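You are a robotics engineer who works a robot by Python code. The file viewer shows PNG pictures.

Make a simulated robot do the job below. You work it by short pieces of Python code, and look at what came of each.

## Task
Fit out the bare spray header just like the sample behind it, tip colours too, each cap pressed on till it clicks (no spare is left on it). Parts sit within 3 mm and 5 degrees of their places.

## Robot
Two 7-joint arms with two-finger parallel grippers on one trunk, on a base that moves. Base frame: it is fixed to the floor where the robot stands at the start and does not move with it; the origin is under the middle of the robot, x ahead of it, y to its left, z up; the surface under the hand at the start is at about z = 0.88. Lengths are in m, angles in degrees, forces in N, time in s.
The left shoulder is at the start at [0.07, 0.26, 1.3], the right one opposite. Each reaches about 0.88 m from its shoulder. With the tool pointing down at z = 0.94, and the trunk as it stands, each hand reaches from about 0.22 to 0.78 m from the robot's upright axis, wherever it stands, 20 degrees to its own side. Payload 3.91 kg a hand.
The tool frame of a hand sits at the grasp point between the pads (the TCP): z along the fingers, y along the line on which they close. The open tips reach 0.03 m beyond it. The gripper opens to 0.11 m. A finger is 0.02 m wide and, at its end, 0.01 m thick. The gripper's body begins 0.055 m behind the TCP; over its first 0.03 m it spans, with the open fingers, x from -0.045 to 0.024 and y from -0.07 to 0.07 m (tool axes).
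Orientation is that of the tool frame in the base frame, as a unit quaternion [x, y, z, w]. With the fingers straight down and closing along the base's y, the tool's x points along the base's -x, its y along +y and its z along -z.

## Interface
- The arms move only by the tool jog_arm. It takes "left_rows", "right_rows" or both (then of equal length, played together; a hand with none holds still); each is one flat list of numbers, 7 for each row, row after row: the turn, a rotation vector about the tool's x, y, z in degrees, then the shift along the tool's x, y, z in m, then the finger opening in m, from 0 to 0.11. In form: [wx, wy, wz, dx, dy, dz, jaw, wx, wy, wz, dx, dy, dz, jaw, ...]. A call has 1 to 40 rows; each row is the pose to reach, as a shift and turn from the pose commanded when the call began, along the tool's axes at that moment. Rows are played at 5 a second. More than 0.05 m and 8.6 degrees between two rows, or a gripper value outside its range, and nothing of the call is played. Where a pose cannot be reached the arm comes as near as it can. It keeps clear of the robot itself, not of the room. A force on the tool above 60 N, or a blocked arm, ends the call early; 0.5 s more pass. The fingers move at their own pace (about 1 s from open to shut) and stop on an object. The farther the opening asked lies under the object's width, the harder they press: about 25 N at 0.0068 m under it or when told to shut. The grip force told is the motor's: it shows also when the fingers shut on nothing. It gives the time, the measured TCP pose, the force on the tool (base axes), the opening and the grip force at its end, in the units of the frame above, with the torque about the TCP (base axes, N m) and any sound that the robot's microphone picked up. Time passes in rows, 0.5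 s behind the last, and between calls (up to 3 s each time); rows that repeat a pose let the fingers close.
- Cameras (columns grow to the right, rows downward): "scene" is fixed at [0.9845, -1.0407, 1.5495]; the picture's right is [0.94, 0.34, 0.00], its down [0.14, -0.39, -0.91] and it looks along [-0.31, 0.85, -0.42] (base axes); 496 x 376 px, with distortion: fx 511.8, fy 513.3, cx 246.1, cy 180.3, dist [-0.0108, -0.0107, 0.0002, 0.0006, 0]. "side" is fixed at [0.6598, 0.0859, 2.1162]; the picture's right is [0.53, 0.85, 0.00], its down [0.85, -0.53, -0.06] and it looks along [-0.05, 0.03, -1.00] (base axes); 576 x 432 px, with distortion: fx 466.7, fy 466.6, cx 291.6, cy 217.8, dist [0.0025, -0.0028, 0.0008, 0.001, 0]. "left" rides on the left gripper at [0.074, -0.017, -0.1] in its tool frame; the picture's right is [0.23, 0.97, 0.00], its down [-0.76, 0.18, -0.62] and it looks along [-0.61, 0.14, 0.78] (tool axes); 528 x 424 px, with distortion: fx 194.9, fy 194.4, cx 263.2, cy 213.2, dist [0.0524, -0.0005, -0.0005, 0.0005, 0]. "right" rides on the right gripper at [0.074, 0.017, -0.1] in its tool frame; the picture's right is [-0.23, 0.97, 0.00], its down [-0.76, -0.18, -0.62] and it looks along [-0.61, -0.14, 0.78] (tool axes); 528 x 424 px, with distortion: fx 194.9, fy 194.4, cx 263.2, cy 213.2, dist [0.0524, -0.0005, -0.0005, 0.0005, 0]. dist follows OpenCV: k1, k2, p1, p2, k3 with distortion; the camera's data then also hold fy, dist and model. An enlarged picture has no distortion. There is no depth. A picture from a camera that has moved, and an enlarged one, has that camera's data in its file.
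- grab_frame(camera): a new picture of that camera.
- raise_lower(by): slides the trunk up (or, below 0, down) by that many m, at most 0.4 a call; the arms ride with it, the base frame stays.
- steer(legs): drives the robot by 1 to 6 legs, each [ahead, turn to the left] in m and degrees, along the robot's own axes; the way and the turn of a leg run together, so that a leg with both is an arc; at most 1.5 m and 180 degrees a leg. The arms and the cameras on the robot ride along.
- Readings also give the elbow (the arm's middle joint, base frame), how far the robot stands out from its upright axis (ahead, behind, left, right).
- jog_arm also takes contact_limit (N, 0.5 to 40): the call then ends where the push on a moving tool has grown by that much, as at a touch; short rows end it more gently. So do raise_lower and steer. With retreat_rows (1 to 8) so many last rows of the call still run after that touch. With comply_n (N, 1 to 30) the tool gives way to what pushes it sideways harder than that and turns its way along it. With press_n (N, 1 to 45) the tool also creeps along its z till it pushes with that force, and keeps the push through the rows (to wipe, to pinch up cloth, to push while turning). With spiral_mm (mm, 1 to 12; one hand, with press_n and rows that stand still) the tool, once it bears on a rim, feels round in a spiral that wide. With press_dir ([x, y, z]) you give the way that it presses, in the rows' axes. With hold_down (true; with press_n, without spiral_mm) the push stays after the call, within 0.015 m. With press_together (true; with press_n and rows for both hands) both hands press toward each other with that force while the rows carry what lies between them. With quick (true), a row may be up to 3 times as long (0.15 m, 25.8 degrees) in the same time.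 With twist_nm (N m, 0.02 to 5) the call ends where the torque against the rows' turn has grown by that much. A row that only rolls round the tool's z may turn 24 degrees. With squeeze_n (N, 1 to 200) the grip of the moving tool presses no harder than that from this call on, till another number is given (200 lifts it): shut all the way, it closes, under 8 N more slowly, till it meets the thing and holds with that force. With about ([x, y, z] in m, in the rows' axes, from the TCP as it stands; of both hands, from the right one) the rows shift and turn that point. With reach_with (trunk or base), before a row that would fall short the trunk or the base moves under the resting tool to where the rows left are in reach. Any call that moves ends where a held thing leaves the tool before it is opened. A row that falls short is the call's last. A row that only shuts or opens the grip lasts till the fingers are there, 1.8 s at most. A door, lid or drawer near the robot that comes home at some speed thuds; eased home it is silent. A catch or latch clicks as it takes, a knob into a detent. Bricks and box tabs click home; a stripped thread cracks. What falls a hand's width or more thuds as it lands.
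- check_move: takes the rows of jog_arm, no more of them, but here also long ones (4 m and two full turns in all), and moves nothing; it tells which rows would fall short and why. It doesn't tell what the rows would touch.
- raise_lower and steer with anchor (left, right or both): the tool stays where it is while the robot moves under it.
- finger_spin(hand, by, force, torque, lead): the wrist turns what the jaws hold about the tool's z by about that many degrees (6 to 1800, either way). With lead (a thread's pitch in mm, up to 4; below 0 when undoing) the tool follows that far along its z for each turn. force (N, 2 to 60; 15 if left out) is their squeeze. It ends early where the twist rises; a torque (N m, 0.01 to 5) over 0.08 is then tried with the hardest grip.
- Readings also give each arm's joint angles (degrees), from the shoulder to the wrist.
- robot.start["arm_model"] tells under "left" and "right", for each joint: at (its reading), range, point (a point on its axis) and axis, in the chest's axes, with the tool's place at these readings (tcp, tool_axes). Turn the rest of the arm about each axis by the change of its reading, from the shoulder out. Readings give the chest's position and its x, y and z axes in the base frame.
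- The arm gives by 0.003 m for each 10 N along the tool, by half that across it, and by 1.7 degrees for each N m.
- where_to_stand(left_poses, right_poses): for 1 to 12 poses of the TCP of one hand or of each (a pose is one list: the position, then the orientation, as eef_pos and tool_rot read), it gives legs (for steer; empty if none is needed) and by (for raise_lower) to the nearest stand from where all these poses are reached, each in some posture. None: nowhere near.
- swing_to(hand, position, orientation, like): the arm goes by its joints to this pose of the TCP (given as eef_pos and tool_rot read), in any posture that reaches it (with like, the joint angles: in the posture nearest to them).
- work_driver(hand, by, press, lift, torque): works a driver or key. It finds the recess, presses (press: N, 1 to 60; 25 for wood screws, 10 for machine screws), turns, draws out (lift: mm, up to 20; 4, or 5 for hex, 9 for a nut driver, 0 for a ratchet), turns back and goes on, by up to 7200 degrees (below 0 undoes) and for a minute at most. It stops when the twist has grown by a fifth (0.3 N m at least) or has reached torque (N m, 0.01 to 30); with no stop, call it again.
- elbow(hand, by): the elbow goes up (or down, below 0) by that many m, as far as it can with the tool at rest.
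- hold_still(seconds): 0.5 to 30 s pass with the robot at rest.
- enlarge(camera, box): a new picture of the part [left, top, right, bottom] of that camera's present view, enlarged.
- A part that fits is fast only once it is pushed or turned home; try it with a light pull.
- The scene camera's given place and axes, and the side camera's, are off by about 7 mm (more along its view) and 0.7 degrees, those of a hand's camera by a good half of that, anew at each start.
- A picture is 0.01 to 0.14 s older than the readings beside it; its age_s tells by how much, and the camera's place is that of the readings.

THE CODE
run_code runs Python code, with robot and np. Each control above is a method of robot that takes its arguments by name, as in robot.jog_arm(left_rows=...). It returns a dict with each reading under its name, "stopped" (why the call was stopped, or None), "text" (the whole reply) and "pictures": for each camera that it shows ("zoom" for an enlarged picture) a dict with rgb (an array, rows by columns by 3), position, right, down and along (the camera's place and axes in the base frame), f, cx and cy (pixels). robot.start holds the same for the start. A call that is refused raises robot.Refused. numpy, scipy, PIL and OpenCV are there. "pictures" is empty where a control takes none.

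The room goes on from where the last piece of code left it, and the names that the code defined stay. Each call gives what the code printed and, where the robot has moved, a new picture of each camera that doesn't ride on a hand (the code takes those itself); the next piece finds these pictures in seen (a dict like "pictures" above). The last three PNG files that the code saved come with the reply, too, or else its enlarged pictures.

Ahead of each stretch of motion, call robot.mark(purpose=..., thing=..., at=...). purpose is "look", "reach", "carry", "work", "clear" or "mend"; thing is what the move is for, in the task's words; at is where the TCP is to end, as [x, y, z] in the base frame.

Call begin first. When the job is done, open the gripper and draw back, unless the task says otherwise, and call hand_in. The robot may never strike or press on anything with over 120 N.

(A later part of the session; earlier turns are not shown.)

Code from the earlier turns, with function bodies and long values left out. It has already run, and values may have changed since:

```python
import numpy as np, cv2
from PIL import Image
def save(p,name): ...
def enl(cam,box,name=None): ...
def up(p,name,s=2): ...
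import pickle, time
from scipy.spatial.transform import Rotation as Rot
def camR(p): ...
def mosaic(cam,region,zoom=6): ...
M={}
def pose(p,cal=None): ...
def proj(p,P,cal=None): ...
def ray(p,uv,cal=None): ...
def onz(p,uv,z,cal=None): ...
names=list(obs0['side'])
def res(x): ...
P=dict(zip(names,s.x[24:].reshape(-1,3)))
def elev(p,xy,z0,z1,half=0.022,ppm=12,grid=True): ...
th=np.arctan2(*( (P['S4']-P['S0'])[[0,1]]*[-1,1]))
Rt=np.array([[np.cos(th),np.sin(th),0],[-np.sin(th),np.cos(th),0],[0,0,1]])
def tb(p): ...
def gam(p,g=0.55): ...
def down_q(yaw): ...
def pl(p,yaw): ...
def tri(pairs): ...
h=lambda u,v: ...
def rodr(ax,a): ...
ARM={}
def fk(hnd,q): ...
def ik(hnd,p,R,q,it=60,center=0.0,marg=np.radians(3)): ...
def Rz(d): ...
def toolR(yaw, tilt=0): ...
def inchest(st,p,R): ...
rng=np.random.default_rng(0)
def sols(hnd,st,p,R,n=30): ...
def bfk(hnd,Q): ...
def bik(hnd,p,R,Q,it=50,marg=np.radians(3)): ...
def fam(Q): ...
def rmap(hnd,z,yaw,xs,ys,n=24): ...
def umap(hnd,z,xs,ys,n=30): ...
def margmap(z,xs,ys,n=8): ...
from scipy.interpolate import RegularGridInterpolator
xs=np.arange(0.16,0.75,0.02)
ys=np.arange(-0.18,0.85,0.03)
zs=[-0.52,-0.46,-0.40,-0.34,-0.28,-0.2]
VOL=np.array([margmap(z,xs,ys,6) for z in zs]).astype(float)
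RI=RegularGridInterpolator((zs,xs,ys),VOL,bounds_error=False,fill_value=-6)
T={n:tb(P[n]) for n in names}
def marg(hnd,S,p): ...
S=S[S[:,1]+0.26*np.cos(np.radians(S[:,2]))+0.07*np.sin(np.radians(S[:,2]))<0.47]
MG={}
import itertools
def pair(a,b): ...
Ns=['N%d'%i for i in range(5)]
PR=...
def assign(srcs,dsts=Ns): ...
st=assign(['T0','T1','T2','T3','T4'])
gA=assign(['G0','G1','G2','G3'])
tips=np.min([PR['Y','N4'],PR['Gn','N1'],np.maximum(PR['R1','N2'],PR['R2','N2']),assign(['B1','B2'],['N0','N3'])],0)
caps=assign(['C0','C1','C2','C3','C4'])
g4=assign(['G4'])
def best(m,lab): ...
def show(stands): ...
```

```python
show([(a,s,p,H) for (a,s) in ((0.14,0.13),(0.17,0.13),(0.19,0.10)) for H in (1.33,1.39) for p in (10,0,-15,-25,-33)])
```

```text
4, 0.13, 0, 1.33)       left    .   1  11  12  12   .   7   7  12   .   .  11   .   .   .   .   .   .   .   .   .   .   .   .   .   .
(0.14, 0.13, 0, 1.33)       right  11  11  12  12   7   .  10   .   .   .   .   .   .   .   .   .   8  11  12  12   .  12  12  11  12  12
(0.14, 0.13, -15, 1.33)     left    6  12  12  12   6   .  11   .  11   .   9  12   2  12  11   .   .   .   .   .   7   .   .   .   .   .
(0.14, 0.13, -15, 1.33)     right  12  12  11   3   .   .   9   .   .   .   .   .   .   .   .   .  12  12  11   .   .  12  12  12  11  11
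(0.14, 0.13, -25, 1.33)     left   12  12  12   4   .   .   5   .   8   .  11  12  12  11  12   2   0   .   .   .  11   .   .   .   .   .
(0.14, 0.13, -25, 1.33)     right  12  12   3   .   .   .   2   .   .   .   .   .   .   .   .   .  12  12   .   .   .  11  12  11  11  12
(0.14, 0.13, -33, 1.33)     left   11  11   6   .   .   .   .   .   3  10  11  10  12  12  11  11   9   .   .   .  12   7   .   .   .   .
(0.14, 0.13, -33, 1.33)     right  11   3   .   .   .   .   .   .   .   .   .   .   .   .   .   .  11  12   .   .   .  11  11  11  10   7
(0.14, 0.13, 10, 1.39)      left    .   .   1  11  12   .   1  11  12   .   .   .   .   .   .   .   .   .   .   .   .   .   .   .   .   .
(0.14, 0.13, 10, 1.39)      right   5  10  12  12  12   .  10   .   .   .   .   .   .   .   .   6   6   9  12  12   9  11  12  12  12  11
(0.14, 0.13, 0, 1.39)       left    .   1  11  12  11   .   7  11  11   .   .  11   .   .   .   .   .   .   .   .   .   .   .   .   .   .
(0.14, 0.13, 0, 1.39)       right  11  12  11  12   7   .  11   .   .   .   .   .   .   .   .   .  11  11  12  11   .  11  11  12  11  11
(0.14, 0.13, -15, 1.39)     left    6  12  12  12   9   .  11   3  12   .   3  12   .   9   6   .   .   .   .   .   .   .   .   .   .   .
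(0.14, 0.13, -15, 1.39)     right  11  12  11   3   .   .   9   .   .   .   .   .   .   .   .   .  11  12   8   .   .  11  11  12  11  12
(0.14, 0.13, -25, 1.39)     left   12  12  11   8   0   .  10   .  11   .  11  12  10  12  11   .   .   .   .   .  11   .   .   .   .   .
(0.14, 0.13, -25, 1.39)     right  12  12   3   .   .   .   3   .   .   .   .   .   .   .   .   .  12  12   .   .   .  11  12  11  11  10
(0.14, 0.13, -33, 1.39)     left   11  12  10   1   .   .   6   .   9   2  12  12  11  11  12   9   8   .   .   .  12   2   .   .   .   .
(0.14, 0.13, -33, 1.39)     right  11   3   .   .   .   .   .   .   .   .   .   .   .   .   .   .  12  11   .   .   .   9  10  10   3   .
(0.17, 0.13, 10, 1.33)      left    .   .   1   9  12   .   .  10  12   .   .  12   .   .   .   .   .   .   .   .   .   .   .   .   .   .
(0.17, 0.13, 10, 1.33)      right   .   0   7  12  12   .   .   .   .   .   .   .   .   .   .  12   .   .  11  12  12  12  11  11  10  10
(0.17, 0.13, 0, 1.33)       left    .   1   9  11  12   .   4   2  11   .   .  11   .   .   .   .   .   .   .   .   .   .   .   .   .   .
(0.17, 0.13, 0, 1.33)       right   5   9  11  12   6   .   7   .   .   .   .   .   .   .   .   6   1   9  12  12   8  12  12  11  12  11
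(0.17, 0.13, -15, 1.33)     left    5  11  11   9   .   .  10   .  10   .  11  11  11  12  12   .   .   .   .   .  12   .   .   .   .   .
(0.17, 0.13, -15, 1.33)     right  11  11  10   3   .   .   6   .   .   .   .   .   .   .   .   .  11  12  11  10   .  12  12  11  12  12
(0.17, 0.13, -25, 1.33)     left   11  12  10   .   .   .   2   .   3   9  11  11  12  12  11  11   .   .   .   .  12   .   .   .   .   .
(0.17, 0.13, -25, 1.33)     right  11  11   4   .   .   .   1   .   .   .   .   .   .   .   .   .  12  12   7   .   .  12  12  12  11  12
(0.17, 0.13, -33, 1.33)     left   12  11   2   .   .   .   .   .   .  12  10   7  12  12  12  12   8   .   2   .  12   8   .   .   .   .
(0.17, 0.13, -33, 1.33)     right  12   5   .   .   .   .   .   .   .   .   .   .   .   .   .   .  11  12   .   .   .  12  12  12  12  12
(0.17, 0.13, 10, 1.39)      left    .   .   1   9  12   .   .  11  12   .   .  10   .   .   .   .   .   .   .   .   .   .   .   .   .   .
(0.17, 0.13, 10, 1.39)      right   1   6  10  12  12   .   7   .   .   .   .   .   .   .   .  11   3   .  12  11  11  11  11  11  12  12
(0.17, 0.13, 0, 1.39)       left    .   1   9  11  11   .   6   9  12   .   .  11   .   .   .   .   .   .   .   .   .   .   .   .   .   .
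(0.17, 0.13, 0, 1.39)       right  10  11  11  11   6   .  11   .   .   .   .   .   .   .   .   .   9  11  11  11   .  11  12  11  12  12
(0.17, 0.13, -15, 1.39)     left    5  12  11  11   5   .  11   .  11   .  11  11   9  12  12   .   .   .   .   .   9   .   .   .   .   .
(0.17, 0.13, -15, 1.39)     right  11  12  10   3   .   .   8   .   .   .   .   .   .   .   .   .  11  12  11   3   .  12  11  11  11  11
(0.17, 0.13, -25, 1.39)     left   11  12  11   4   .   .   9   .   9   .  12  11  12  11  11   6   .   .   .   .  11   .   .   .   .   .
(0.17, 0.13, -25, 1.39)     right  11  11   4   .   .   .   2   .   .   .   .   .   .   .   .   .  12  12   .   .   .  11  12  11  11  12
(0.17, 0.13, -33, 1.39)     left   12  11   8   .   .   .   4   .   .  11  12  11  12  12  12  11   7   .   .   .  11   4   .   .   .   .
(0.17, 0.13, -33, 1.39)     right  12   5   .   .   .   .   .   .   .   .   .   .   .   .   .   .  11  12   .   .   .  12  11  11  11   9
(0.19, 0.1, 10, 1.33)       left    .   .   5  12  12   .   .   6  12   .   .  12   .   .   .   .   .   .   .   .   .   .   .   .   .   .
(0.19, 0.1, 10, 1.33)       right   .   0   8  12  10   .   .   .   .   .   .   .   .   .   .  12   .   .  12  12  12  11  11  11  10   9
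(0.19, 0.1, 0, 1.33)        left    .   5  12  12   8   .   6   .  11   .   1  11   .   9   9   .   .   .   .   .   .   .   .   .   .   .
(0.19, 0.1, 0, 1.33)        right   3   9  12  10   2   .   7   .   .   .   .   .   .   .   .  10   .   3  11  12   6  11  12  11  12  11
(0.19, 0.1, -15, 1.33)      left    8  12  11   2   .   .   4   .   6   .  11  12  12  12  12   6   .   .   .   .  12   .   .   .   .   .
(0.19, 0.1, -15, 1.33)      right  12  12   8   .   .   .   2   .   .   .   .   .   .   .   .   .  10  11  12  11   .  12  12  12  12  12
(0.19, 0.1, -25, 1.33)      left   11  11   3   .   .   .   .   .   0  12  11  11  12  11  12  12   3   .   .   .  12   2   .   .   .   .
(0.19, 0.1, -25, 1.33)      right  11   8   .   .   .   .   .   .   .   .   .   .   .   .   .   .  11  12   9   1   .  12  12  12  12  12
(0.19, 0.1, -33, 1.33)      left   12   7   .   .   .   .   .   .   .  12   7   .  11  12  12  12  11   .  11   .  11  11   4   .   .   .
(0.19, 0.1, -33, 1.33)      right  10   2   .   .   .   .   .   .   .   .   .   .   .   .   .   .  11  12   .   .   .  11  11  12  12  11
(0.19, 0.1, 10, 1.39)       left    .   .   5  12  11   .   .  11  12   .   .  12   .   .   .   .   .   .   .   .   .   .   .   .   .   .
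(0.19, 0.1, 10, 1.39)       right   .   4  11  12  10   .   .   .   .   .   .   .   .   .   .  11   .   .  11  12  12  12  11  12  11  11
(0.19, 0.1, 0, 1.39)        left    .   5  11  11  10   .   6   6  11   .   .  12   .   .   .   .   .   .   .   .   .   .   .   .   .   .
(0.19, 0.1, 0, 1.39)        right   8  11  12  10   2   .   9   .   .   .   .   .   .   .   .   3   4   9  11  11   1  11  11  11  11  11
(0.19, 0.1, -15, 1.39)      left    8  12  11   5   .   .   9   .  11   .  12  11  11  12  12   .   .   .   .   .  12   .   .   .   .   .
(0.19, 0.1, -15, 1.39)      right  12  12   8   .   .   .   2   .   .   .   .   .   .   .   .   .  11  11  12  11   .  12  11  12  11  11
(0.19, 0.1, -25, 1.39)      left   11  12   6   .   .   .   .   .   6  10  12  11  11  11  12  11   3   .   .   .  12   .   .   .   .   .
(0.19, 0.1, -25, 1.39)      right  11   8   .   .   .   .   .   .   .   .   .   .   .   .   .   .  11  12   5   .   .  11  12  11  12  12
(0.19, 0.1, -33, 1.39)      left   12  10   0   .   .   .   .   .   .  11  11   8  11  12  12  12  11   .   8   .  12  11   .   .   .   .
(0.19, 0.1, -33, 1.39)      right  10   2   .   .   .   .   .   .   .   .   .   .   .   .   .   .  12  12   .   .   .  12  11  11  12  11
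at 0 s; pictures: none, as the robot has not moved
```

```python
def mg(hnd,n,Sx):
    p=T[n].copy();zz=(0.99,1.04) if n[0]=='N' else (0.92,0.99)
    if n=='G4':p[0]-=0.02
    if n=='Gn':p[0]+=0.04
    return np.min([marg(hnd,Sx,[p[0],p[1],z]) for z in zz],0)
def opt(lab,L,Rr,smax=0.2,Hs=(1.33,1.36,1.39,1.42),k=5,extra=None):
    Sx=np.array([[a,s,p,H] for a in np.arange(-0.02,0.26,0.01) for s in np.arange(-0.04,smax+.001,0.01) for p in np.arange(-40,40,2.5) for H in Hs])
    if extra is not None:Sx=Sx[extra(Sx)]
    m=np.array([mg('left',n,Sx) for n in L.split()]+[mg('right',n,Sx) for n in Rr.split()]);sc=m.min(0)+0.1*m.mean(0)
    print(lab,L,'|',Rr)
    for i in np.argsort(-sc)[:k]:print('  ',Sx[i],np.round(m[:,i]).astype(int))
opt('A','G0 G1 G2 G3 N3 N4 N2','T0 T4 N0 N1 N2 N3 N4 G1',0.08)
opt('A','G2 G3 N3 N4','T0 T4 N0 N1 N2 N3 N4 G0 G1',0.08)
opt('A on line','G2 G3 N3 N4','T0 T4 N0 N1 N2 N3 N4 G0 G1',0.08,extra=lambda S:(S[:,1]>0.5*S[:,0]))
opt("B'",'Y N4 B1 N3 R1 N2 C4','C2 C3 N2 N3')
opt("B'",'Y N4 B1 N3 R1 N2','C0 C2 C3 N2 N3 N4')
opt("B'",'Y N4 B1 N3','')
opt('B','G4 N0 B2 Gn N1 C4','C0 C1 N0 N1')
opt('B','G4 N0 B2 Gn N1 N2 R1 B1 N3 Y','')
opt('C','N4','C0 C1 C2 C3 C4 N0 N1 N2 N3 N4')
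opt('merged A','G2 G3 N3 N4 Y B1 R1 N2','T0 T4 N0 N1 N2 N3 N4 G1 C2 C3')
```

```text
A G0 G1 G2 G3 N3 N4 N2 | T0 T4 N0 N1 N2 N3 N4 G1
   [ 0.12  0.01 17.5   1.39] [12 12 12 12 12 12 11 12 12 12 12 12 12 11 12]
   [ 0.12  0.03 15.    1.39] [12 12 12 12 12 12 11 12 12 12 12 12 12 11 12]
   [ 0.14 -0.02 22.5   1.42] [12 12 12 12 12 12 11 12 12 11 12 12 12 11 12]
   [ 0.12  0.05 12.5   1.39] [12 11 12 12 12 12 10 12 12 12 12 12 12 11 12]
   [ 0.12  0.05 12.5   1.36] [11 11 12 12 12 12 10 12 12 11 12 12 12 11 12]
A G2 G3 N3 N4 | T0 T4 N0 N1 N2 N3 N4 G0 G1
   [ 0.06  0.08 12.5   1.33] [12 12 12 12 12 12 12 12 12 12 12 12 12]
   [ 0.08  0.05 17.5   1.33] [12 12 12 12 12 12 12 12 12 12 12 12 12]
   [ 0.08  0.07 12.5   1.33] [12 12 12 12 12 12 12 12 12 12 12 12 12]
   [ 0.07  0.08 12.5   1.33] [12 12 12 12 12 12 12 12 12 12 12 12 12]
   [ 0.08  0.07 15.    1.33] [12 12 12 12 12 12 12 12 12 12 12 12 12]
A on line G2 G3 N3 N4 | T0 T4 N0 N1 N2 N3 N4 G0 G1
   [ 0.08  0.08 12.5   1.33] [12 12 12 12 12 12 12 12 12 12 12 12 12]
   [ 0.08  0.07 15.    1.33] [12 12 12 12 12 12 12 12 12 12 12 12 12]
   [ 0.08  0.07 12.5   1.33] [12 12 12 12 12 12 12 12 12 12 12 12 12]
   [ 0.06  0.08 12.5   1.33] [12 12 12 12 12 12 12 12 12 12 12 12 12]
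   [ 0.08  0.05 17.5   1.33] [12 12 12 12 12 12 12 12 12 12 12 12 12]
B' Y N4 B1 N3 R1 N2 C4 | C2 C3 N2 N3
   [  0.23   0.2  -17.5    1.42] [12  9 12 12 12 12 10 12  9 12  9]
   [  0.24   0.19 -15.     1.42] [12  8 12 12 12 11  9 12 12 12  9]
   [  0.23   0.18 -15.     1.42] [12  8 12 12 12 12  9 12 12 12  8]
   [  0.24   0.2  -17.5    1.42] [12  8 12 12 12 12 11 12 12 12  9]
   [  0.25   0.2  -15.     1.42] [12  9 12 12 12  8  9 12 12 12 10]
B' Y N4 B1 N3 R1 N2 | C0 C2 C3 N2 N3 N4
   [ 0.18  0.19 -7.5   1.33] [12 12 11 12 12  8 10 12 12 12 12  8]
   [ 0.18  0.19 -7.5   1.36] [12 12 10 12 12  8 11 12 12 12 12  8]
   [ 0.17  0.19 -7.5   1.33] [12 12 10 12 12  8 12 12 12 12 12  8]
   [ 0.19  0.19 -7.5   1.36] [12 12 12 12 12  8 10 12 12 12 12  8]
   [ 0.19  0.19 -7.5   1.39] [12 12 10 12 12  8 12 12 12 12 12  8]
B' Y N4 B1 N3 | 
   [ 0.19  0.2  -7.5   1.33] [12 12 12 12]
   [  0.15   0.2  -20.     1.39] [12 12 12 12]
   [  0.15   0.2  -20.     1.42] [12 12 12 12]
   [ 0.19  0.2  -7.5   1.36] [12 12 12 12]
   [  0.19   0.2  -12.5    1.42] [12 12 12 12]
B G4 N0 B2 Gn N1 C4 | C0 C1 N0 N1
   [  0.25   0.17 -35.     1.42] [12 12 12 12 12 12 12 12 12 12]
   [  0.2    0.2  -32.5    1.33] [12 12 12 12 12 12 12 12 12 12]
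   [  0.26   0.2  -40.     1.33] [12 12 12 12 12 12 12 12 12 12]
   [  0.2    0.17 -30.     1.33] [12 12 12 12 12 12 12 12 12 12]
   [  0.25   0.17 -35.     1.36] [12 12 12 12 12 12 12 12 12 12]
B G4 N0 B2 Gn N1 N2 R1 B1 N3 Y | 
   [  0.22   0.18 -27.5    1.42] [10  9 12 10 12 12 12 12  9 12]
   [  0.22   0.19 -30.     1.42] [12 12 12 11 12 12 12 12  9 12]
   [  0.2    0.2  -32.5    1.42] [10 12 12  9 12 12 12 12  9 12]
   [  0.23   0.2  -30.     1.42] [12  9 12 12 12 12 12 12  9 12]
   [  0.21   0.2  -32.5    1.42] [12 12 12 10 12 12 12 12  9 12]
C N4 | C0 C1 C2 C3 C4 N0 N1 N2 N3 N4
   [0.15 0.2  5.   1.39] [12 12 11 12 12 10 10 10 12 12 12]
   [0.16 0.2  5.   1.42] [12 12 10 12 12 10 10 10 12 12 12]
   [ 0.2   0.2  -2.5   1.42] [12 12 12 12 12 10  9 10 11 12 12]
   [0.18 0.2  2.5  1.42] [12 11 12 12 12 10  9 10 12 12 12]
   [0.19 0.2  0.   1.42] [12 11 12 12 12 10  9 10 11 12 12]
merged A G2 G3 N3 N4 Y B1 R1 N2 | T0 T4 N0 N1 N2 N3 N4 G1 C2 C3
   [ 0.2   0.2  -7.5   1.42] [ 6 12 12 12 12  8 12  7 12 12 11 12 12 12  9 11 12 12]
   [  0.19   0.2  -10.     1.42] [ 6 12 12 12 12  8 12  9 12 12 12 12 12 12  8 12 12 10]
   [ 0.2   0.19 -7.5   1.42] [ 6 12 12 12 12  9 12  8 12 12 11 12 12 12  7 11 12 12]
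   [ 0.2   0.16 -5.    1.42] [ 6 12 12 12  9  6 12  9 12 12 11 12 12 12  6 11 12 12]
   [  0.19   0.19 -10.     1.42] [ 6 12 12 12 12  9 12 10 12 12 12 12 12 12  7 12 12 12]
at 0 s; pictures: none, as the robot has not moved
```

```python
show([(0.11,0.16,3,1.39),(0.10,0.17,0,1.38),(0.19,0.17,-6,1.39),(0.2,0.17,-7,1.39),(0.2,0.17,-29,1.39),(0.2,0.17,-29,1.35)])
def solU(hnd,pc,R,n=40,m=8):
    L=ARM[hnd]['lim'].copy()
    L[0]=np.radians([70,140]);L[1]=np.radians([-20,60]);L[2]=np.radians([-147,-90]);L[3]=np.radians([40,130]);L[4]=np.radians([-84,-30]);L[5]=np.radians([-10,60]);L[6]=np.radians([0,170])
    Q,e,pts=bik(hnd,np.tile(pc,(n,1)),R,rng.uniform(L[:,0],L[:,1],(n,7)),40,np.radians(m))
    ok=(e<5e-4)&(fam(Q)=='U');o=np.c_[np.degrees(Q),pts[:,3]][ok];return o[np.argsort(o[:,2])]
print(solU('left',[0.44,0.13,-0.15],toolR(-90),m=5)[::4])
print(solU('left',[0.44,0.13,-0.24],toolR(-90),m=5)[::4])
```

```text
N0  N1  N2  N3  N4  G0  G1  G2  G3  G4   Y  R1  R2  B1  B2  Gn  C0  C1  C2  C3  C4  T0  T1  T2  T3  T4
(0.11, 0.16, 3, 1.39)       left    .   .   4  12  12   5   4  12  12   .   .   .   .   .   .   .   .   .   .   .   .   .   .   .   .   .
(0.11, 0.16, 3, 1.39)       right  11  12  11  12  12  11  11   .   .   .   .   .   .   .   .   .  11  11  12   9   .  11  11  11  11  12
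(0.1, 0.17, 0, 1.38)        left    .   .   5  12  11   7   6  12  12   .   .   3   .   .   .   .   .   .   .   .   .   .   .   .   .   .
(0.1, 0.17, 0, 1.38)        right  12  11  11  12  11  11  11   .   .   .   .   .   .   .   .   .  11  11  12   .   .  12  12  12  11  11
(0.19, 0.17, -6, 1.39)      left    .   0   9  11  11   .   3   0  12   .  11  12   .   9   1   .   .   .   .   .   .   .   .   .   .   .
(0.19, 0.17, -6, 1.39)      right  10  11  12  11   7   .  11   .   .   .   .   .   .   .   .   .  11  12  12  12   .  12  12  12  12  11
(0.2, 0.17, -7, 1.39)       left    .   1   9  11  10   .   2   .  12   .  12  11   3  11   9   .   .   .   .   .   .   .   .   .   .   .
(0.2, 0.17, -7, 1.39)       right   9  11  11  12   5   .  10   .   .   .   .   .   .   .   .   .  10  11  11  11   0  11  11  11  12  11
(0.2, 0.17, -29, 1.39)      left   12  12  11   2   .   .  10   .   1  10  12  12  11  12  12  10   .   .   .   .  11   .   .   .   .   .
(0.2, 0.17, -29, 1.39)      right  12  12   7   .   .   .   4   .   .   .   .   .   .   .   .   .  12  11   1   .   .  11  12  11  11  11
(0.2, 0.17, -29, 1.35)      left   12  12  10   .   .   .   7   .   .  12  12  12  11  12  12  11   .   .   .   .  11   .   .   .   .   .
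(0.2, 0.17, -29, 1.35)      right  11  12   7   .   .   .   4   .   .   .   .   .   .   .   .   .  12  12   7   .   .  12  12  11  12  12
[[ 138.92    8.2  -138.01  121.16  -34.98   25.03  104.08    0.34    0.29    0.27]
 [ 132.57   13.72 -126.92  120.73  -48.51   23.86  102.18    0.36    0.33    0.24]
 [ 128.31   16.33 -120.06  120.41  -56.36   22.99  101.14    0.37    0.34    0.22]
 [ 126.15   17.39 -116.71  120.24  -60.06   22.53  100.67    0.38    0.35    0.21]
 [ 124.49   18.11 -114.16  120.11  -62.83   22.16  100.33    0.38    0.35    0.2 ]
 [ 122.14   18.97 -110.59  119.91  -66.63   21.62   99.88    0.39    0.36    0.19]
 [ 120.69   19.43 -108.42  119.79  -68.92   21.28   99.62    0.39    0.36    0.18]
 [ 118.61   19.98 -105.31  119.61  -72.14   20.78   99.27    0.39    0.36    0.17]
 [ 116.16   20.49 -101.7   119.39  -75.84   20.17   98.89    0.4     0.36    0.16]
 [ 114.31   20.77  -98.98  119.22  -78.59   19.7    98.63    0.4     0.37    0.15]]
[[ 125.94    6.53 -139.52  120.88  -36.09   11.93  103.79    0.39    0.28    0.2 ]
 [ 118.64   13.14 -126.76  120.36  -51.37   10.46  101.61    0.41    0.32    0.16]
 [ 115.08   15.41 -121.03  120.08  -57.79    9.67  100.75    0.41    0.33    0.14]
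 [ 112.57   16.71 -117.12  119.87  -62.04    9.1   100.21    0.42    0.34    0.13]
 [ 111.75   17.09 -115.86  119.81  -63.39    8.9   100.05    0.42    0.34    0.12]
 [ 108.8    18.28 -111.38  119.56  -68.09    8.19   99.49    0.42    0.35    0.11]
 [ 106.76   18.96 -108.32  119.38  -71.24    7.68   99.13    0.42    0.36    0.1 ]
 [ 105.66   19.27 -106.69  119.28  -72.9     7.41   98.95    0.43    0.36    0.09]
 [ 104.75   19.51 -105.34  119.2   -74.28    7.17   98.8     0.43    0.36    0.09]
 [ 101.68   20.14 -100.81  118.92  -78.81    6.36   98.35    0.43    0.36    0.07]]
at 0 s; pictures: none, as the robot has not moved
```

```python
def wallchk(st,n,z,yaw):
    p=np.r_[T[n][:2],z];pc,Rc=inchest(st,p,toolR(yaw))
    L=ARM['left']['lim'].copy()
    L[0]=np.radians([70,140]);L[1]=np.radians([-20,60]);L[2]=np.radians([-147,-90]);L[3]=np.radians([40,130]);L[4]=np.radians([-84,-30]);L[5]=np.radians([-10,60]);L[6]=np.radians([0,170])
    Q,e,pts=bik('left',np.tile(pc,(60,1)),Rc,rng.uniform(L[:,0],L[:,1],(60,7)),40,np.radians(2))
    ok=(e<5e-4)&(fam(Q)=='U')&(Q[:,2]<0)
    if not ok.any():print(st,n,'none');return
    W=pts[ok]@Rz(st[2]).T+[st[0],st[1],st[3]];d=np.degrees(Q[ok]);i=np.argsort(d[:,2])
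    print(st,n,'elbow s %.3f..%.3f'%(W[:,3,1].min(),W[:,3,1].max()),'wrist s %.3f'%W[:,4,1].max(),'wrist a %.3f'%W[:,4,0].max(),np.round(d[i[0]]),np.round(d[i[-1]]))
for st in [(0.11,0.16,3,1.39),(0.11,0.11,8,1.39)]:
    for n,z in [('G2',0.917),('G3',0.917),('G3',1.1),('N4',0.99),('N3',0.99)]:wallchk(st,n,z,-70)
for st in [(0.2,0.17,-7,1.39),(0.2,0.13,-4,1.39),(0.2,0.13,-27,1.39)]:
    for n,z in [('Y',0.925),('Y',1.0),('R1',0.925),('B1',0.925),('N4',0.99),('G4',0.917)]:wallchk(st,n,z,-50)
```

```text
(0.11, 0.16, 3, 1.39) G2 elbow s 0.536..0.613 wrist s 0.404 wrist a 0.539 [  91.   17. -145.  110.  -37.  -16.  102.] [  66.   32. -100.  107.  -73.  -26.   90.]
(0.11, 0.16, 3, 1.39) G3 elbow s 0.492..0.558 wrist s 0.384 wrist a 0.630 [  91.   10. -145.   88.  -35.    3.   96.] [  71.   23. -101.   82.  -70.  -15.   76.]
(0.11, 0.16, 3, 1.39) G3 elbow s 0.503..0.581 wrist s 0.372 wrist a 0.612 [ 117.   12. -145.  106.  -37.   14.  104.] [ 92.  26. -99. 101. -82.   1.  92.]
(0.11, 0.16, 3, 1.39) N4 elbow s 0.357..0.441 wrist s 0.212 wrist a 0.558 [ 102.  -10. -140.  102.  -37.    2.  125.] [ 76.   4. -99.  97. -82. -15. 109.]
(0.11, 0.16, 3, 1.39) N3 elbow s 0.289..0.372 wrist s 0.147 wrist a 0.555 [ 103.  -21. -141.   94.  -34.    8.  131.] [ 76.  -6. -99.  86. -81. -13. 109.]
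(0.11, 0.11, 8, 1.39) G2 elbow s 0.531..0.593 wrist s 0.405 wrist a 0.531 [  91.   19. -145.  106.  -36.  -12.   93.] [  73.   32. -110.  103.  -65.  -20.   82.]
(0.11, 0.11, 8, 1.39) G3 elbow s 0.476..0.531 wrist s 0.382 wrist a 0.624 [  91.   10. -145.   83.  -35.    6.   88.] [  74.   21. -105.   77.  -66.  -10.   68.]
(0.11, 0.11, 8, 1.39) G3 elbow s 0.487..0.560 wrist s 0.372 wrist a 0.612 [ 116.   12. -145.  101.  -38.   17.   96.] [ 92.  25. -99.  95. -82.   1.  82.]
(0.11, 0.11, 8, 1.39) N4 elbow s 0.338..0.438 wrist s 0.214 wrist a 0.557 [ 104.  -11. -145.  103.  -31.    3.  120.] [ 77.   6. -99.  97. -81. -14. 102.]
(0.11, 0.11, 8, 1.39) N3 elbow s 0.299..0.371 wrist s 0.145 wrist a 0.555 [ 100.  -17. -137.   95.  -39.    6.  122.] [ 76.  -4. -99.  88. -81. -13. 104.]
(0.2, 0.17, -7, 1.39) Y elbow s 0.558..0.567 wrist s 0.550 wrist a 0.846 [  85.   31. -145.   52.  -37.   27.   84.] [  76.   34. -113.   41.  -60.   14.   61.]
(0.2, 0.17, -7, 1.39) Y elbow s 0.580..0.601 wrist s 0.563 wrist a 0.852 [  96.   35. -145.   63.  -43.   26.   84.] [ 80.  40. -99.  50. -73.   3.  59.]
(0.2, 0.17, -7, 1.39) R1 elbow s 0.539..0.594 wrist s 0.454 wrist a 0.787 [  92.   28. -145.   83.  -36.    7.  105.] [ 68.  39. -92.  76. -71. -13.  83.]
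(0.2, 0.17, -7, 1.39) B1 elbow s 0.385..0.393 wrist s 0.305 wrist a 0.866 [  85.    4. -145.   50.  -39.   27.  108.] [ 72.   6. -94.  27. -71.  -3.  68.]
(0.2, 0.17, -7, 1.39) N4 elbow s 0.313..0.399 wrist s 0.199 wrist a 0.561 [  99.   -6. -138.  124.  -42.  -17.  166.] [  78.    8. -108.  123.  -80.  -21.  162.]
(0.2, 0.17, -7, 1.39) G4 none
(0.2, 0.13, -4, 1.39) Y elbow s 0.482..0.519 wrist s 0.533 wrist a 0.846 [  81.   27. -145.   40.  -38.   34.   78.] [  73.   23. -121.   17.  -60.   29.   50.]
(0.2, 0.13, -4, 1.39) Y elbow s 0.539..0.551 wrist s 0.572 wrist a 0.853 [  93.   32. -145.   53.  -44.   31.   78.] [ 76.  33. -84.  28. -79.  -4.  39.]
(0.2, 0.13, -4, 1.39) R1 elbow s 0.522..0.570 wrist s 0.455 wrist a 0.784 [  91.   28. -145.   79.  -36.   10.  100.] [ 68.  38. -90.  71. -71. -12.  75.]
(0.2, 0.13, -4, 1.39) B1 elbow s 0.302..0.370 wrist s 0.296 wrist a 0.862 [  84.    4. -145.   46.  -40.   29.  103.] [  72.    2. -100.   17.  -70.    5.   62.]
(0.2, 0.13, -4, 1.39) N4 elbow s 0.297..0.411 wrist s 0.199 wrist a 0.564 [ 102.   -7. -145.  126.  -35.  -18.  161.] [  76.   12. -106.  125.  -82.  -22.  157.]
(0.2, 0.13, -4, 1.39) G4 none
(0.2, 0.13, -27, 1.39) Y elbow s 0.561..0.582 wrist s 0.557 wrist a 0.849 [  88.   67. -145.   68.  -35.   17.   77.] [  65.   72. -102.   63.  -54.    8.   62.]
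(0.2, 0.13, -27, 1.39) Y elbow s 0.592..0.606 wrist s 0.563 wrist a 0.852 [ 105.   74. -145.   75.  -52.   14.   71.] [ 71.  78. -93.  71. -68.   3.  61.]
(0.2, 0.13, -27, 1.39) R1 elbow s 0.556..0.590 wrist s 0.452 wrist a 0.786 [  94.   66. -145.   98.  -39.   -5.   96.] [ 62.  73. -96.  96. -57. -11.  87.]
(0.2, 0.13, -27, 1.39) B1 elbow s 0.408..0.464 wrist s 0.323 wrist a 0.882 [  91.   42. -145.   81.  -36.    8.  110.] [ 54.  49. -65.  70. -79. -20.  82.]
(0.2, 0.13, -27, 1.39) N4 none
(0.2, 0.13, -27, 1.39) G4 elbow s 0.200..0.227 wrist s 0.125 wrist a 0.910 [  80.   13. -145.   36.  -40.   35.  112.] [  74.   10. -130.   18.  -56.   33.   91.]
at 0 s; pictures: none, as the robot has not moved
```

```python
stA=(0.12,0.03,15,1.39)
show([stA,(0.10,0.04,15,1.37)])
for n,z in [('G2',0.917),('G2',1.05),('G3',0.917),('G3',1.05),('G0',0.917),('G0',1.05),('N2',0.99)]:wallchk(stA,n,z,-70)
so=solU('left',[0.48,0.27,-0.17],toolR(-80),m=5);print(so[::5])
qt=np.radians(so[3,:7]);q0=ARM['left']['q0']
for hd in (-11.6,-22):
    Q=q0+np.linspace(0,1,21)[:,None]*(qt-q0);t,R,pts,axs=bfk('left',Q)
    e=pts[:,3]@Rz(hd).T;ax=axs[:,3]@Rz(hd).T
    ext=e[:,1]+0.065*np.abs(ax[:,1])+0.053*np.sqrt(1-ax[:,1]**2)
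    print(hd,'elbow extent',ext.max(),'wrist',(pts[:,4]@Rz(hd).T)[:,1].max(),'tcp',(t@Rz(hd).T)[:,1].max())
print(t[::2])
```

```text
N0  N1  N2  N3  N4  G0  G1  G2  G3  G4   Y  R1  R2  B1  B2  Gn  C0  C1  C2  C3  C4  T0  T1  T2  T3  T4
(0.12, 0.03, 15, 1.39)      left    .   .  10  11  11  11  11  11  11   .   .   .   .   .   .   .   .   .   .   .   .   .   .   .   .   .
(0.12, 0.03, 15, 1.39)      right  11  12  12  11  10   7  11   .   .   .   .   .   .   .   .   .   6   5  11  11   .  12  11  11  12  11
(0.1, 0.04, 15, 1.37)       left    .   .   7  11  12  11  10  12  11   .   .   .   .   .   .   .   .   .   .   .   .   .   .   .   .   .
(0.1, 0.04, 15, 1.37)       right  11  12  12  11  11   9  12   .   .   .   .   .   .   .   .   .   7   7  12  12   .  12  11  12  12  11
(0.12, 0.03, 15, 1.39) G2 elbow s 0.508..0.560 wrist s 0.413 wrist a 0.526 [  92.   21. -145.   99.  -36.   -6.   79.] [ 67.  35. -96.  95. -72. -21.  63.]
(0.12, 0.03, 15, 1.39) G2 elbow s 0.517..0.579 wrist s 0.398 wrist a 0.516 [ 111.   23. -145.  114.  -41.    1.   86.] [ 86.  37. -99. 111. -80.  -7.  78.]
(0.12, 0.03, 15, 1.39) G3 elbow s 0.442..0.485 wrist s 0.381 wrist a 0.619 [  90.   10. -145.   76.  -36.   11.   77.] [  73.   20. -103.   68.  -67.   -8.   54.]
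(0.12, 0.03, 15, 1.39) G3 elbow s 0.454..0.514 wrist s 0.375 wrist a 0.615 [ 108.   12. -145.   91.  -39.   17.   83.] [ 86.  24. -99.  84. -79.  -2.  64.]
(0.12, 0.03, 15, 1.39) G0 elbow s 0.242..0.351 wrist s 0.125 wrist a 0.417 [  89.  -21. -145.  116.  -39.  -22.  132.] [  65.   -1. -111.  113.  -81.  -31.  122.]
(0.12, 0.03, 15, 1.39) G0 elbow s 0.232..0.329 wrist s 0.123 wrist a 0.393 [ 113.  -21. -133.  132.  -36.  -13.  143.] [  86.   -6. -105.  132.  -82.  -13.  143.]
(0.12, 0.03, 15, 1.39) N2 elbow s 0.237..0.297 wrist s 0.076 wrist a 0.553 [  99.  -21. -134.   91.  -43.    8.  117.] [  77.  -10. -101.   84.  -80.  -12.   99.]
[[ 133.91   28.07 -141.96  117.02  -49.23   22.27   89.27    0.33    0.42    0.22]
 [ 131.65   30.28 -137.25  116.76  -54.1    21.58   88.43    0.34    0.43    0.21]
 [ 129.12   32.33 -132.33  116.48  -58.95   20.83   87.63    0.34    0.44    0.19]
 [ 127.94   33.16 -130.12  116.35  -61.04   20.48   87.29    0.34    0.45    0.19]
 [ 122.76   36.05 -120.93  115.79  -69.34   18.96   86.04    0.35    0.46    0.16]
 [ 120.34   37.06 -116.83  115.53  -72.85   18.25   85.54    0.35    0.47    0.15]
 [ 117.98   37.88 -112.92  115.28  -76.09   17.55   85.11    0.35    0.47    0.14]
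 [ 116.48   38.32 -110.45  115.12  -78.1    17.1    84.86    0.36    0.47    0.13]]
-11.6 elbow extent 0.6716157866904756 wrist 0.5166640233928512 tcp 0.4408128780040812
-22 elbow extent 0.6269594522653302 wrist 0.43434837678380284 tcp 0.34805850789021076
[[ 0.46  0.41 -0.13]
 [ 0.42  0.49 -0.11]
 [ 0.39  0.53 -0.14]
 [ 0.37  0.52 -0.19]
 [ 0.38  0.46 -0.23]
 [ 0.41  0.39 -0.25]
 [ 0.43  0.31 -0.26]
 [ 0.44  0.24 -0.25]
 [ 0.44  0.21 -0.24]
 [ 0.46  0.22 -0.21]
 [ 0.48  0.27 -0.17]]
at 0 s; pictures: none, as the robot has not moved
```

```python
np.set_printoptions(precision=4,suppress=True,linewidth=170)
LOG=[];ST={}
KEYS=['t','left_eef_pos','left_tool_rot','right_eef_pos','right_tool_rot','left_gripper_width','right_gripper_width','left_joint angles','right_joint angles','robot x, y, heading','chest position','chest axes','left_elbow','right_elbow','left_wrist_force','right_wrist_force','left_grasp_force','right_grasp_force']
def upd(r):
    for k in KEYS:
        if k in r:ST[k]=r[k]
    LOG.append(r['text']);return r
upd(robot.start)
def quat(R):return [float(v) for v in Rot.from_matrix(R).as_quat()]
def fl(v):return [float(x) for x in v]
tgt=Rz(-10.5)@np.array([0.48,0.27,1.15])
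robot.mark(purpose='reach',thing='gasket (left arm into its working posture, clear of the wall)',at=fl(tgt))
r=upd(robot.steer(legs=[[0,-10.5]]));print(r['text'])
r=upd(robot.raise_lower(by=0.09));print(r['text'])
```

```text
t: 1.8
left_eef_pos: [0.5274, 0.3162, 1.175]
left_tool_rot: [0.09, 0.996, -0.001, 0.0]
left_wrist_force: [0.6, 0.0, -0.8]
left_ft_torque: [-0.01, 0.0, -0.02]
left_gripper_width: 0.11
left_grasp_force: 0.0
left_joint angles: [-32.5, 139.0, 24.4, 114.0, -55.6, 28.4, 147.5]
left_elbow: [0.3375, 0.4433, 1.5356]
right_eef_pos: [0.4727, -0.162, 1.2561]
right_tool_rot: [0.09, 0.996, 0.0, -0.001]
right_wrist_force: [0.2, -0.2, -0.4]
right_ft_torque: [-0.01, 0.01, -0.01]
right_gripper_width: 0.1099
right_grasp_force: 0.1
right_joint angles: [125.3, 9.5, -100.6, 93.4, -83.7, 34.5, 172.5]
right_elbow: [0.3211, -0.3576, 1.5153]
trunk travel left (down, up): [-0.81, 0.13]
robot x, y, heading: [-0.002, -0.0001, -10.6]
stands out: [0.542, 0.284, 0.583, 0.354]
chest position: [0.001, 0.0013, 1.3008]
chest axes: [[0.9834, -0.1814, 0.0001], [0.1814, 0.9834, -0.0011], [0.0001, 0.0011, 1.0]]
t: 3.5
left_eef_pos: [0.5283, 0.3138, 1.2631]
left_tool_rot: [0.091, 0.996, 0.0, -0.001]
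left_wrist_force: [-0.8, -0.1, 1.0]
left_ft_torque: [0.02, -0.04, -0.02]
left_gripper_width: 0.11
left_grasp_force: 0.0
left_joint angles: [-32.6, 138.9, 24.5, 114.1, -55.7, 28.3, 147.5]
left_elbow: [0.3379, 0.4458, 1.6252]
right_eef_pos: [0.4743, -0.1641, 1.346]
right_tool_rot: [0.09, 0.996, 0.0, -0.001]
right_wrist_force: [-0.4, -0.5, -0.1]
right_ft_torque: [0.01, 0.0, -0.01]
right_gripper_width: 0.1099
right_grasp_force: 0.1
right_joint angles: [125.1, 9.6, -100.5, 93.5, -83.8, 34.3, 172.5]
right_elbow: [0.3227, -0.358, 1.6027]
trunk travel left (down, up): [-0.9, 0.04]
robot x, y, heading: [-0.002, -0.0001, -10.6]
stands out: [0.543, 0.284, 0.582, 0.355]
chest position: [0.0005, 0.0004, 1.3896]
chest axes: [[0.9834, -0.1814, -0.0008], [0.1814, 0.9834, 0.0], [0.0008, -0.0001, 1.0]]
at 4 s; pictures: scene, side
```

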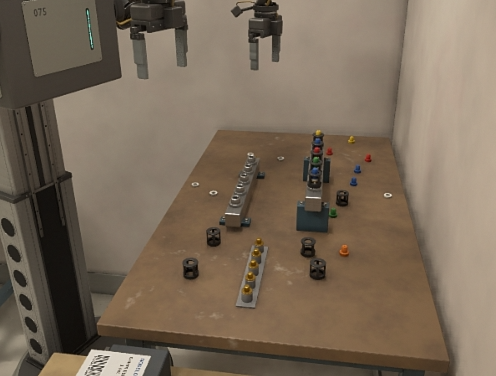

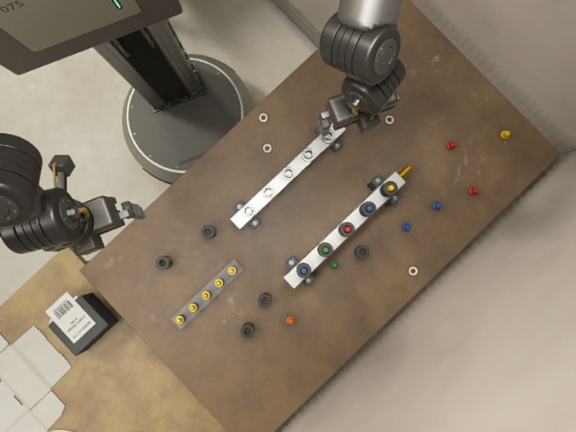

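```python
so=solU('left',[0.48,0.27,-0.235],toolR(-80),m=5);print(so[2])
Rg=Rz(-10.5)@toolR(-80);tgt=Rz(-10.5)@np.array([0.48,0.27,1.155])
try:
    r=upd(robot.swing_to(hand='left',position=fl(tgt),orientation=quat(Rg),like=fl(so[2,:7])));print(r['text'])
except robot.Refused as e:print('refused',e)
```

```text
[ 124.6965   28.4201 -141.8268  116.6337  -47.8546   13.4714   89.222     0.3648    0.4232    0.1746]
t: 9.0
left_eef_pos: [0.5206, 0.1775, 1.1547]
left_tool_rot: [0.711, 0.704, 0.0, 0.001]
left_wrist_force: [0.0, -0.8, -0.8]
left_ft_torque: [-0.03, -0.02, 0.04]
left_gripper_width: 0.11
left_grasp_force: 0.0
left_joint angles: [117.5, 34.4, -127.6, 116.0, -61.5, 11.3, 86.9]
left_elbow: [0.4432, 0.3797, 1.5274]
right_eef_pos: [0.4731, -0.1635, 1.3468]
right_tool_rot: [0.09, 0.996, 0.0, -0.001]
right_wrist_force: [0.1, 0.0, 0.4]
right_ft_torque: [-0.03, -0.02, 0.0]
right_gripper_width: 0.1099
right_grasp_force: 0.1
right_joint angles: [125.3, 9.5, -100.5, 93.3, -83.9, 34.6, 172.3]
right_elbow: [0.3214, -0.3555, 1.6025]
trunk travel left (down, up): [-0.9, 0.04]
robot x, y, heading: [-0.002, -0.0001, -10.6]
stands out: [0.551, 0.284, 0.533, 0.355]
chest position: [-0.0007, 0.0006, 1.3898]
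chest axes: [[0.9834, -0.1814, -0.0001], [0.1814, 0.9834, 0.0], [0.0001, 0.0, 1.0]]
at 9 s; pictures: scene, side
```

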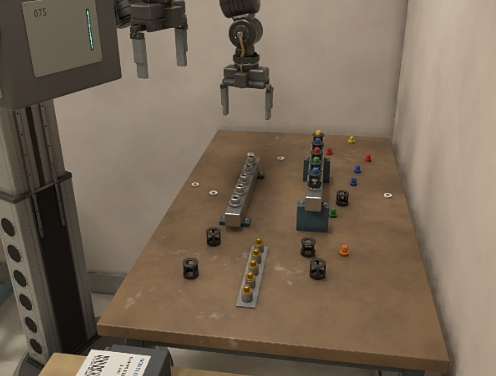

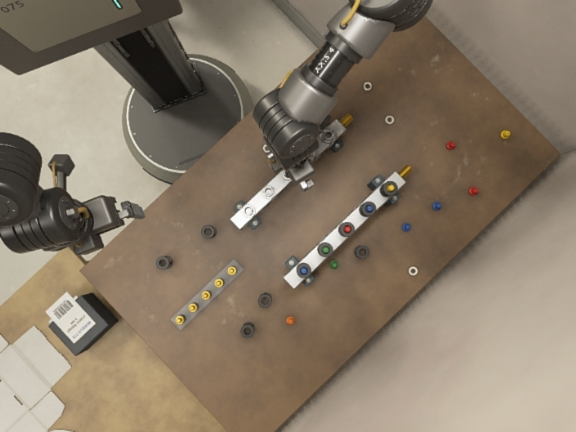

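```python
import copy
def hpose(hnd,S_=None):
    S_=S_ or ST
    return np.array(S_[hnd+'_eef_pos'],float),Rot.from_quat(S_[hnd+'_tool_rot']).as_matrix()
M1={}
M1['left']=mosaic('left',[0,0,528,280]);M1['right']=mosaic('right',[200,0,528,240])
ST1=copy.deepcopy(ST)
for hnd in ('left','right'):
    for S_,m in ((robot.start,M[hnd]),(ST1,M1[hnd])):
        p,R=hpose(hnd,S_);print(hnd,R.T@(m['position']-p),(R.T@camR(m)).T.ravel())
        t,Rf,_,_=fk(hnd,np.radians(S_[hnd+'_joint angles']));C=np.array(S_['chest axes']).T;print('   fk-eef',C@t+S_['chest position']-p, S_[hnd+'_tool_rot'])
im=Image.fromarray(M1['left']['rgb']);im.resize((im.width//2,im.height//2),Image.LANCZOS).save('a.png')
```

```text
left [ 0.0727 -0.018  -0.0991] [ 0.226   0.9741 -0.0003 -0.7616  0.1764 -0.6237 -0.6075  0.1412  0.7818]
   fk-eef [ 0.0002 -0.0018  0.0007] [0.0, 1.0, 0.0, 0.0]
left [ 0.0739 -0.0159 -0.1002] [ 0.2272  0.9738 -0.0003 -0.7626  0.1778 -0.622  -0.6057  0.1416  0.783 ]
   fk-eef [-0.0009  0.0016  0.0004] [0.711, 0.704, 0.0, 0.001]
right [ 0.0746  0.0191 -0.1008] [-0.2301  0.9732 -0.0009 -0.7604 -0.1802 -0.6239 -0.6073 -0.1429  0.7815]
   fk-eef [ 0.0003 -0.0002 -0.0001] [-0.002, 1.0, 0.0, -0.001]
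right [ 0.0739  0.0179 -0.1002] [-0.2281  0.9737 -0.0013 -0.7603 -0.1789 -0.6244 -0.6082 -0.1414  0.7811]
   fk-eef [-0.0012  0.0007  0.0004] [0.09, 0.996, 0.0, -0.001]
at 9 s; pictures: a.png
```

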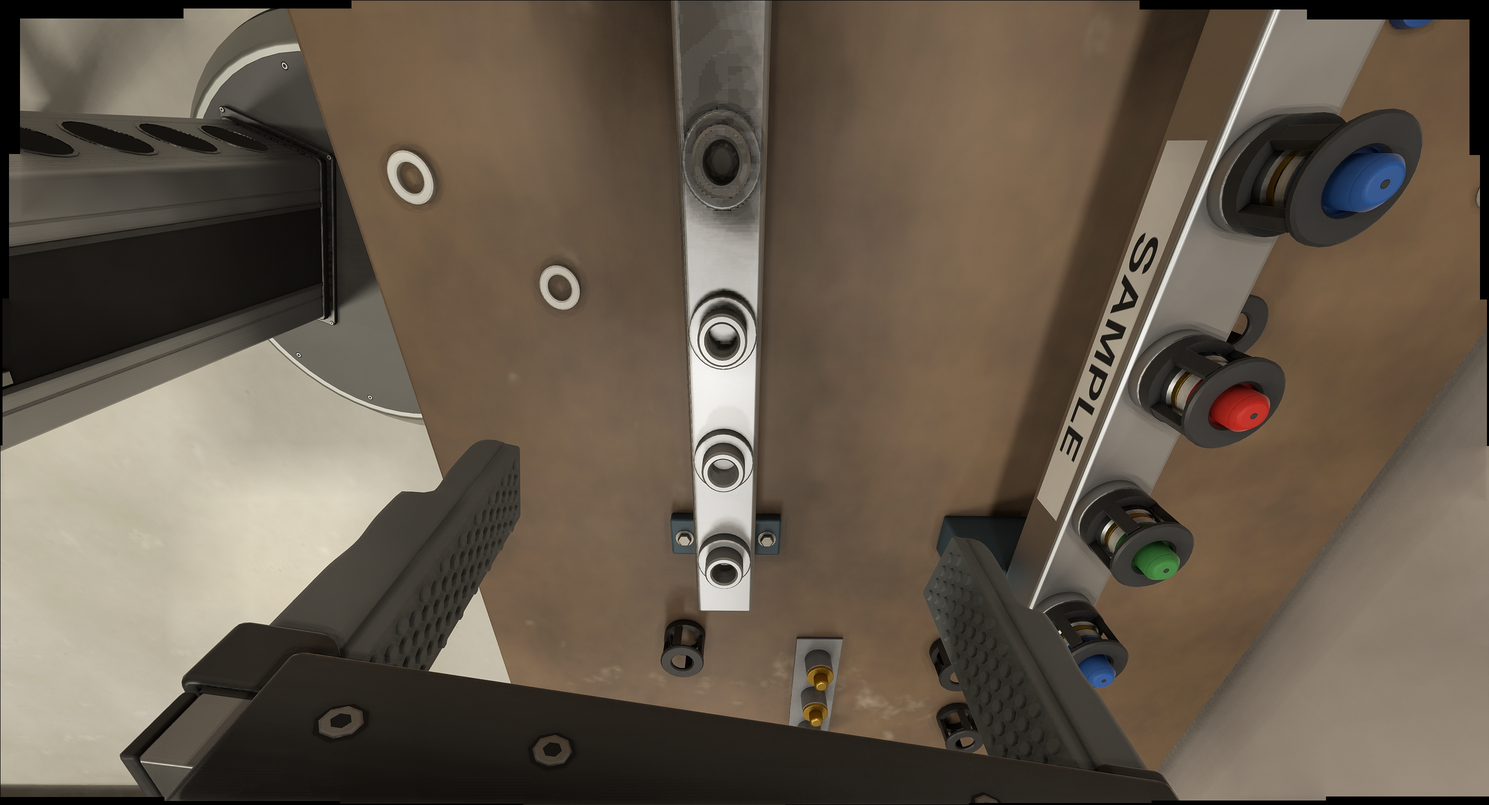

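```python
robot.mark(purpose='reach',thing='strainer (drive up to the bench)',at=fl(np.array([0.1115,0.0535,0])+Rz(26.6)@np.array([0.495,-0.075,1.347])))
r=upd(robot.steer(legs=[[0,35.5],[0.124,1.6]]));print(r['text'])
```

```text
t: 12.7
left_eef_pos: [0.414, 0.5109, 1.1554]
left_tool_rot: [0.448, 0.894, 0.0, 0.0]
left_wrist_force: [-0.4, -0.2, 0.8]
left_ft_torque: [0.01, -0.03, 0.01]
left_gripper_width: 0.11
left_grasp_force: 0.1
left_joint angles: [117.4, 34.3, -127.5, 115.9, -61.6, 11.3, 86.9]
left_elbow: [0.2336, 0.624, 1.5212]
right_eef_pos: [0.5836, 0.21, 1.3476]
right_tool_rot: [-0.234, 0.972, -0.001, 0.0]
right_wrist_force: [-0.9, -0.3, 0.6]
right_ft_torque: [-0.02, -0.04, 0.0]
right_gripper_width: 0.1099
right_grasp_force: 0.0
right_joint angles: [125.3, 9.5, -100.5, 93.1, -83.9, 34.6, 172.2]
right_elbow: [0.584, -0.0343, 1.6]
trunk travel left (down, up): [-0.899, 0.041]
robot x, y, heading: [0.1088, 0.0524, 26.8]
stands out: [0.55, 0.284, 0.533, 0.355]
chest position: [0.1065, 0.0525, 1.3898]
chest axes: [[0.8915, 0.4529, 0.001], [-0.4529, 0.8915, 0.0], [-0.0009, -0.0004, 1.0]]
at 13 s; pictures: scene, side
```

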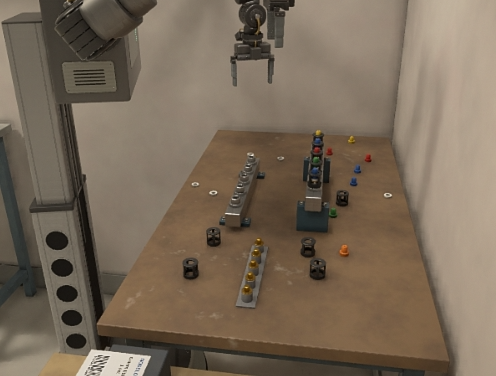

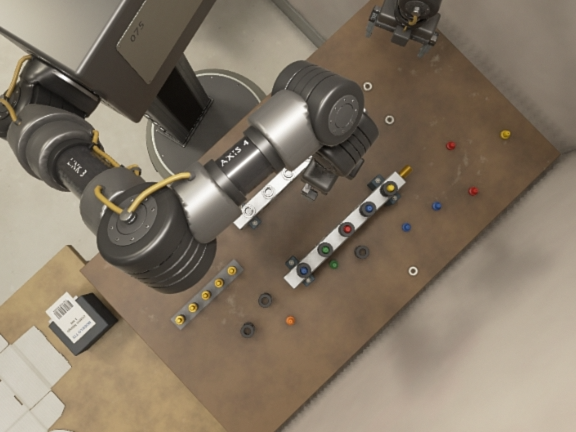

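```python
M2={};M2['left']=mosaic('left',[60,0,528,280]);M2['right']=mosaic('right',[60,0,528,280]);ST2=copy.deepcopy(ST)
pickle.dump((M1,ST1,M2,ST2),open('M12.pkl','wb'))
THD=np.degrees(th)
def bt(p):return Rt.T@np.asarray(p,float)
def TR(yaw,tilt=0):return Rz(THD)@toolR(yaw,tilt)
def orth(R):U,_,Vt=np.linalg.svd(R);return U@Vt
def dense(W,rad):
    W=[np.asarray(w,float) for w in W];out=[W[0]]
    for i in range(1,len(W)-1):
        a,b,c=W[i-1],W[i],W[i+1];la,lc=np.linalg.norm(b-a),np.linalg.norm(c-b)
        r=rad[i-1] if hasattr(rad,'__len__') else rad
        ra,rc=(r if hasattr(r,'__len__') else (r,r))
        ra=min(ra,np.linalg.norm(b-out[-1]));rc=min(rc,lc*(1.0 if i==len(W)-2 else 0.5))
        p0=b+(a-b)/la*ra;p1=b+(c-b)/lc*rc;t=np.linspace(0,1,40)[:,None]
        out+=list((1-t)**2*p0+2*t*(1-t)*b+t**2*p1)
    out.append(W[-1]);X=np.array(out);d=np.r_[0,np.cumsum(np.linalg.norm(np.diff(X,axis=0),axis=1))]
    s=np.linspace(0,d[-1],max(int(d[-1]/0.0005),20));return np.c_[[np.interp(s,d,X[:,k]) for k in range(3)]].T,s
def traj(W,R0,R1,j0,j1,rad=0.04,vmax=0.2,acc=0.3,rot=(0.0,1.0),jaw=(0,0.6),wmax=36):
    """rows (p,R,jaw) at 5 Hz along a rounded path; rot/jaw: part of the way over which they change"""
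    X,s=dense(W,rad);ds=s[1]-s[0];u=s/s[-1]
    def sm(u,ab):x=np.clip((u-ab[0])/(ab[1]-ab[0]),0,1);return 0.5*x+0.5*x*x*(3-2*x)
    rv=Rot.from_matrix(R1@R0.T).as_rotvec();ang=np.degrees(np.linalg.norm(rv))*sm(u,rot)
    d1=np.gradient(X,ds,axis=0);k=np.linalg.norm(np.gradient(d1,ds,axis=0),axis=1)
    v=np.minimum(vmax,np.sqrt(acc*1.3/np.maximum(k,1e-6)));v=np.minimum(v,wmax/np.maximum(np.gradient(ang,ds),1e-6));v=np.maximum(v,0.01);v[0]=v[-1]=0.004
    for i in range(1,len(v)):v[i]=min(v[i],np.sqrt(v[i-1]**2+2*acc*ds))
    for i in range(len(v)-2,-1,-1):v[i]=min(v[i],np.sqrt(v[i+1]**2+2*acc*0.7*ds))
    t=np.r_[0,np.cumsum(ds/((v[1:]+v[:-1])/2))];n=int(np.ceil(t[-1]/0.2));out=[]
    for tt in np.linspace(0,t[-1],n+1)[1:]:
        ss=np.interp(tt,t,s);uu=ss/s[-1]
        out.append((np.array([np.interp(ss,s,X[:,k]) for k in range(3)]),Rot.from_rotvec(rv*sm(uu,rot)).as_matrix()@R0,j0+(j1-j0)*np.clip((uu-jaw[0])/(jaw[1]-jaw[0]),0,1)))
    return out
CMD={}
def sync(hnd):
    p,R=hpose(hnd);c=robot.grab_frame(camera=hnd)['pictures'][hnd];pc,Rc=tool_from_cam(hnd,c)
    CMD[hnd]=[(p+pc)/2,orth(R+Rc),CMD[hnd][2] if hnd in CMD else 0.11]
# nominal camera mounts
def mount(hnd):
    sg=1 if hnd=='left' else -1
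    al=np.array([-0.6070,0.1414*sg,0.7820]);al/=np.linalg.norm(al);ri=np.cross([0,0,1],al)*-1;ri/=np.linalg.norm(ri)
    return np.array([0.0739,-0.0172*sg,-0.1]),np.array([ri,np.cross(al,ri),al]).T
print(mount('left'),mount('right'))
def tool_from_cam(hnd,c):
    t,Rm=mount(hnd);R=orth(camR(c))@Rm.T;return np.array(c['position'])-R@t,R
def rows(hnd,tr):
    p0,R0,_=CMD[hnd];out=[]
    for p,R,j in tr:out+=fl(np.degrees(Rot.from_matrix(R0.T@R).as_rotvec()))+fl(R0.T@(p-p0))+[float(np.clip(j,0,0.11))]
    return out
def pad(tr,n):return tr+[tr[-1]]*(n-len(tr))
def mkargs(trs):
    n=max(len(t) for t in trs.values());return {hnd+'_rows':rows(hnd,pad(t,n)) for hnd,t in trs.items()}
def check(**trs):
    r=robot.check_move(**mkargs(trs));print('check',{k:len(v) for k,v in trs.items()},r['text']);return r
def go(opts=None,**trs):
    r=upd(robot.jog_arm(**mkargs(trs),**(opts or {})))
    extra={k:r[k] for k in r if k not in robot.start and k not in('pictures',)}
    for hnd,t in trs.items():
        CMD[hnd]=list(t[-1]);p,R=hpose(hnd)
        print(hnd,'t',r['t'],'pos',p,'err mm',np.round((p-t[-1][0])*1000,1),'deg',np.round(np.degrees(Rot.from_matrix(R@t[-1][1].T).as_rotvec()),1),'F',r[hnd+'_wrist_force'],'jaw',r[hnd+'_gripper_width'],r[hnd+'_grasp_force'],'q',r[hnd+'_joint angles'],'elbow',np.round(tb(r[hnd+'_elbow']),3))
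    print('stopped:',r['stopped'],extra,'chest z',r['chest position'][2]);return r
for hnd in ('left','right'):sync(hnd);print(CMD[hnd])
p0,R0,j0=CMD['right']
hov=np.r_[P['T0'][:2],0.9213+0.03+0.02]
tr=traj([p0,np.r_[hov[:2],1.13],hov],R0,TR(90),0.11,0.035,rad=0.12,rot=(0,0.85))
check(right=tr)
```

```text
(array([ 0.0739, -0.0172, -0.1   ]), array([[ 0.2269, -0.7616, -0.607 ],
       [ 0.9739,  0.1774,  0.1414],
       [-0.    , -0.6233,  0.782 ]])) (array([ 0.0739,  0.0172, -0.1   ]), array([[-0.2269, -0.7616, -0.607 ],
       [ 0.9739, -0.1774, -0.1414],
       [-0.    , -0.6233,  0.782 ]]))
[array([0.4139, 0.5108, 1.1553]), array([[-0.5987,  0.801 ,  0.0004],
       [ 0.801 ,  0.5987,  0.0002],
       [-0.0001,  0.0004, -1.    ]]), 0.11]
[array([0.5841, 0.2102, 1.3482]), array([[-0.8908, -0.4544, -0.0003],
       [-0.4544,  0.8908, -0.0007],
       [ 0.0006, -0.0005, -1.    ]]), 0.11]
check {'right': 20} every row is in reach
at 13 s; pictures: scene, side, 263_zoom.png, 264_zoom.png, 265_zoom.png
```

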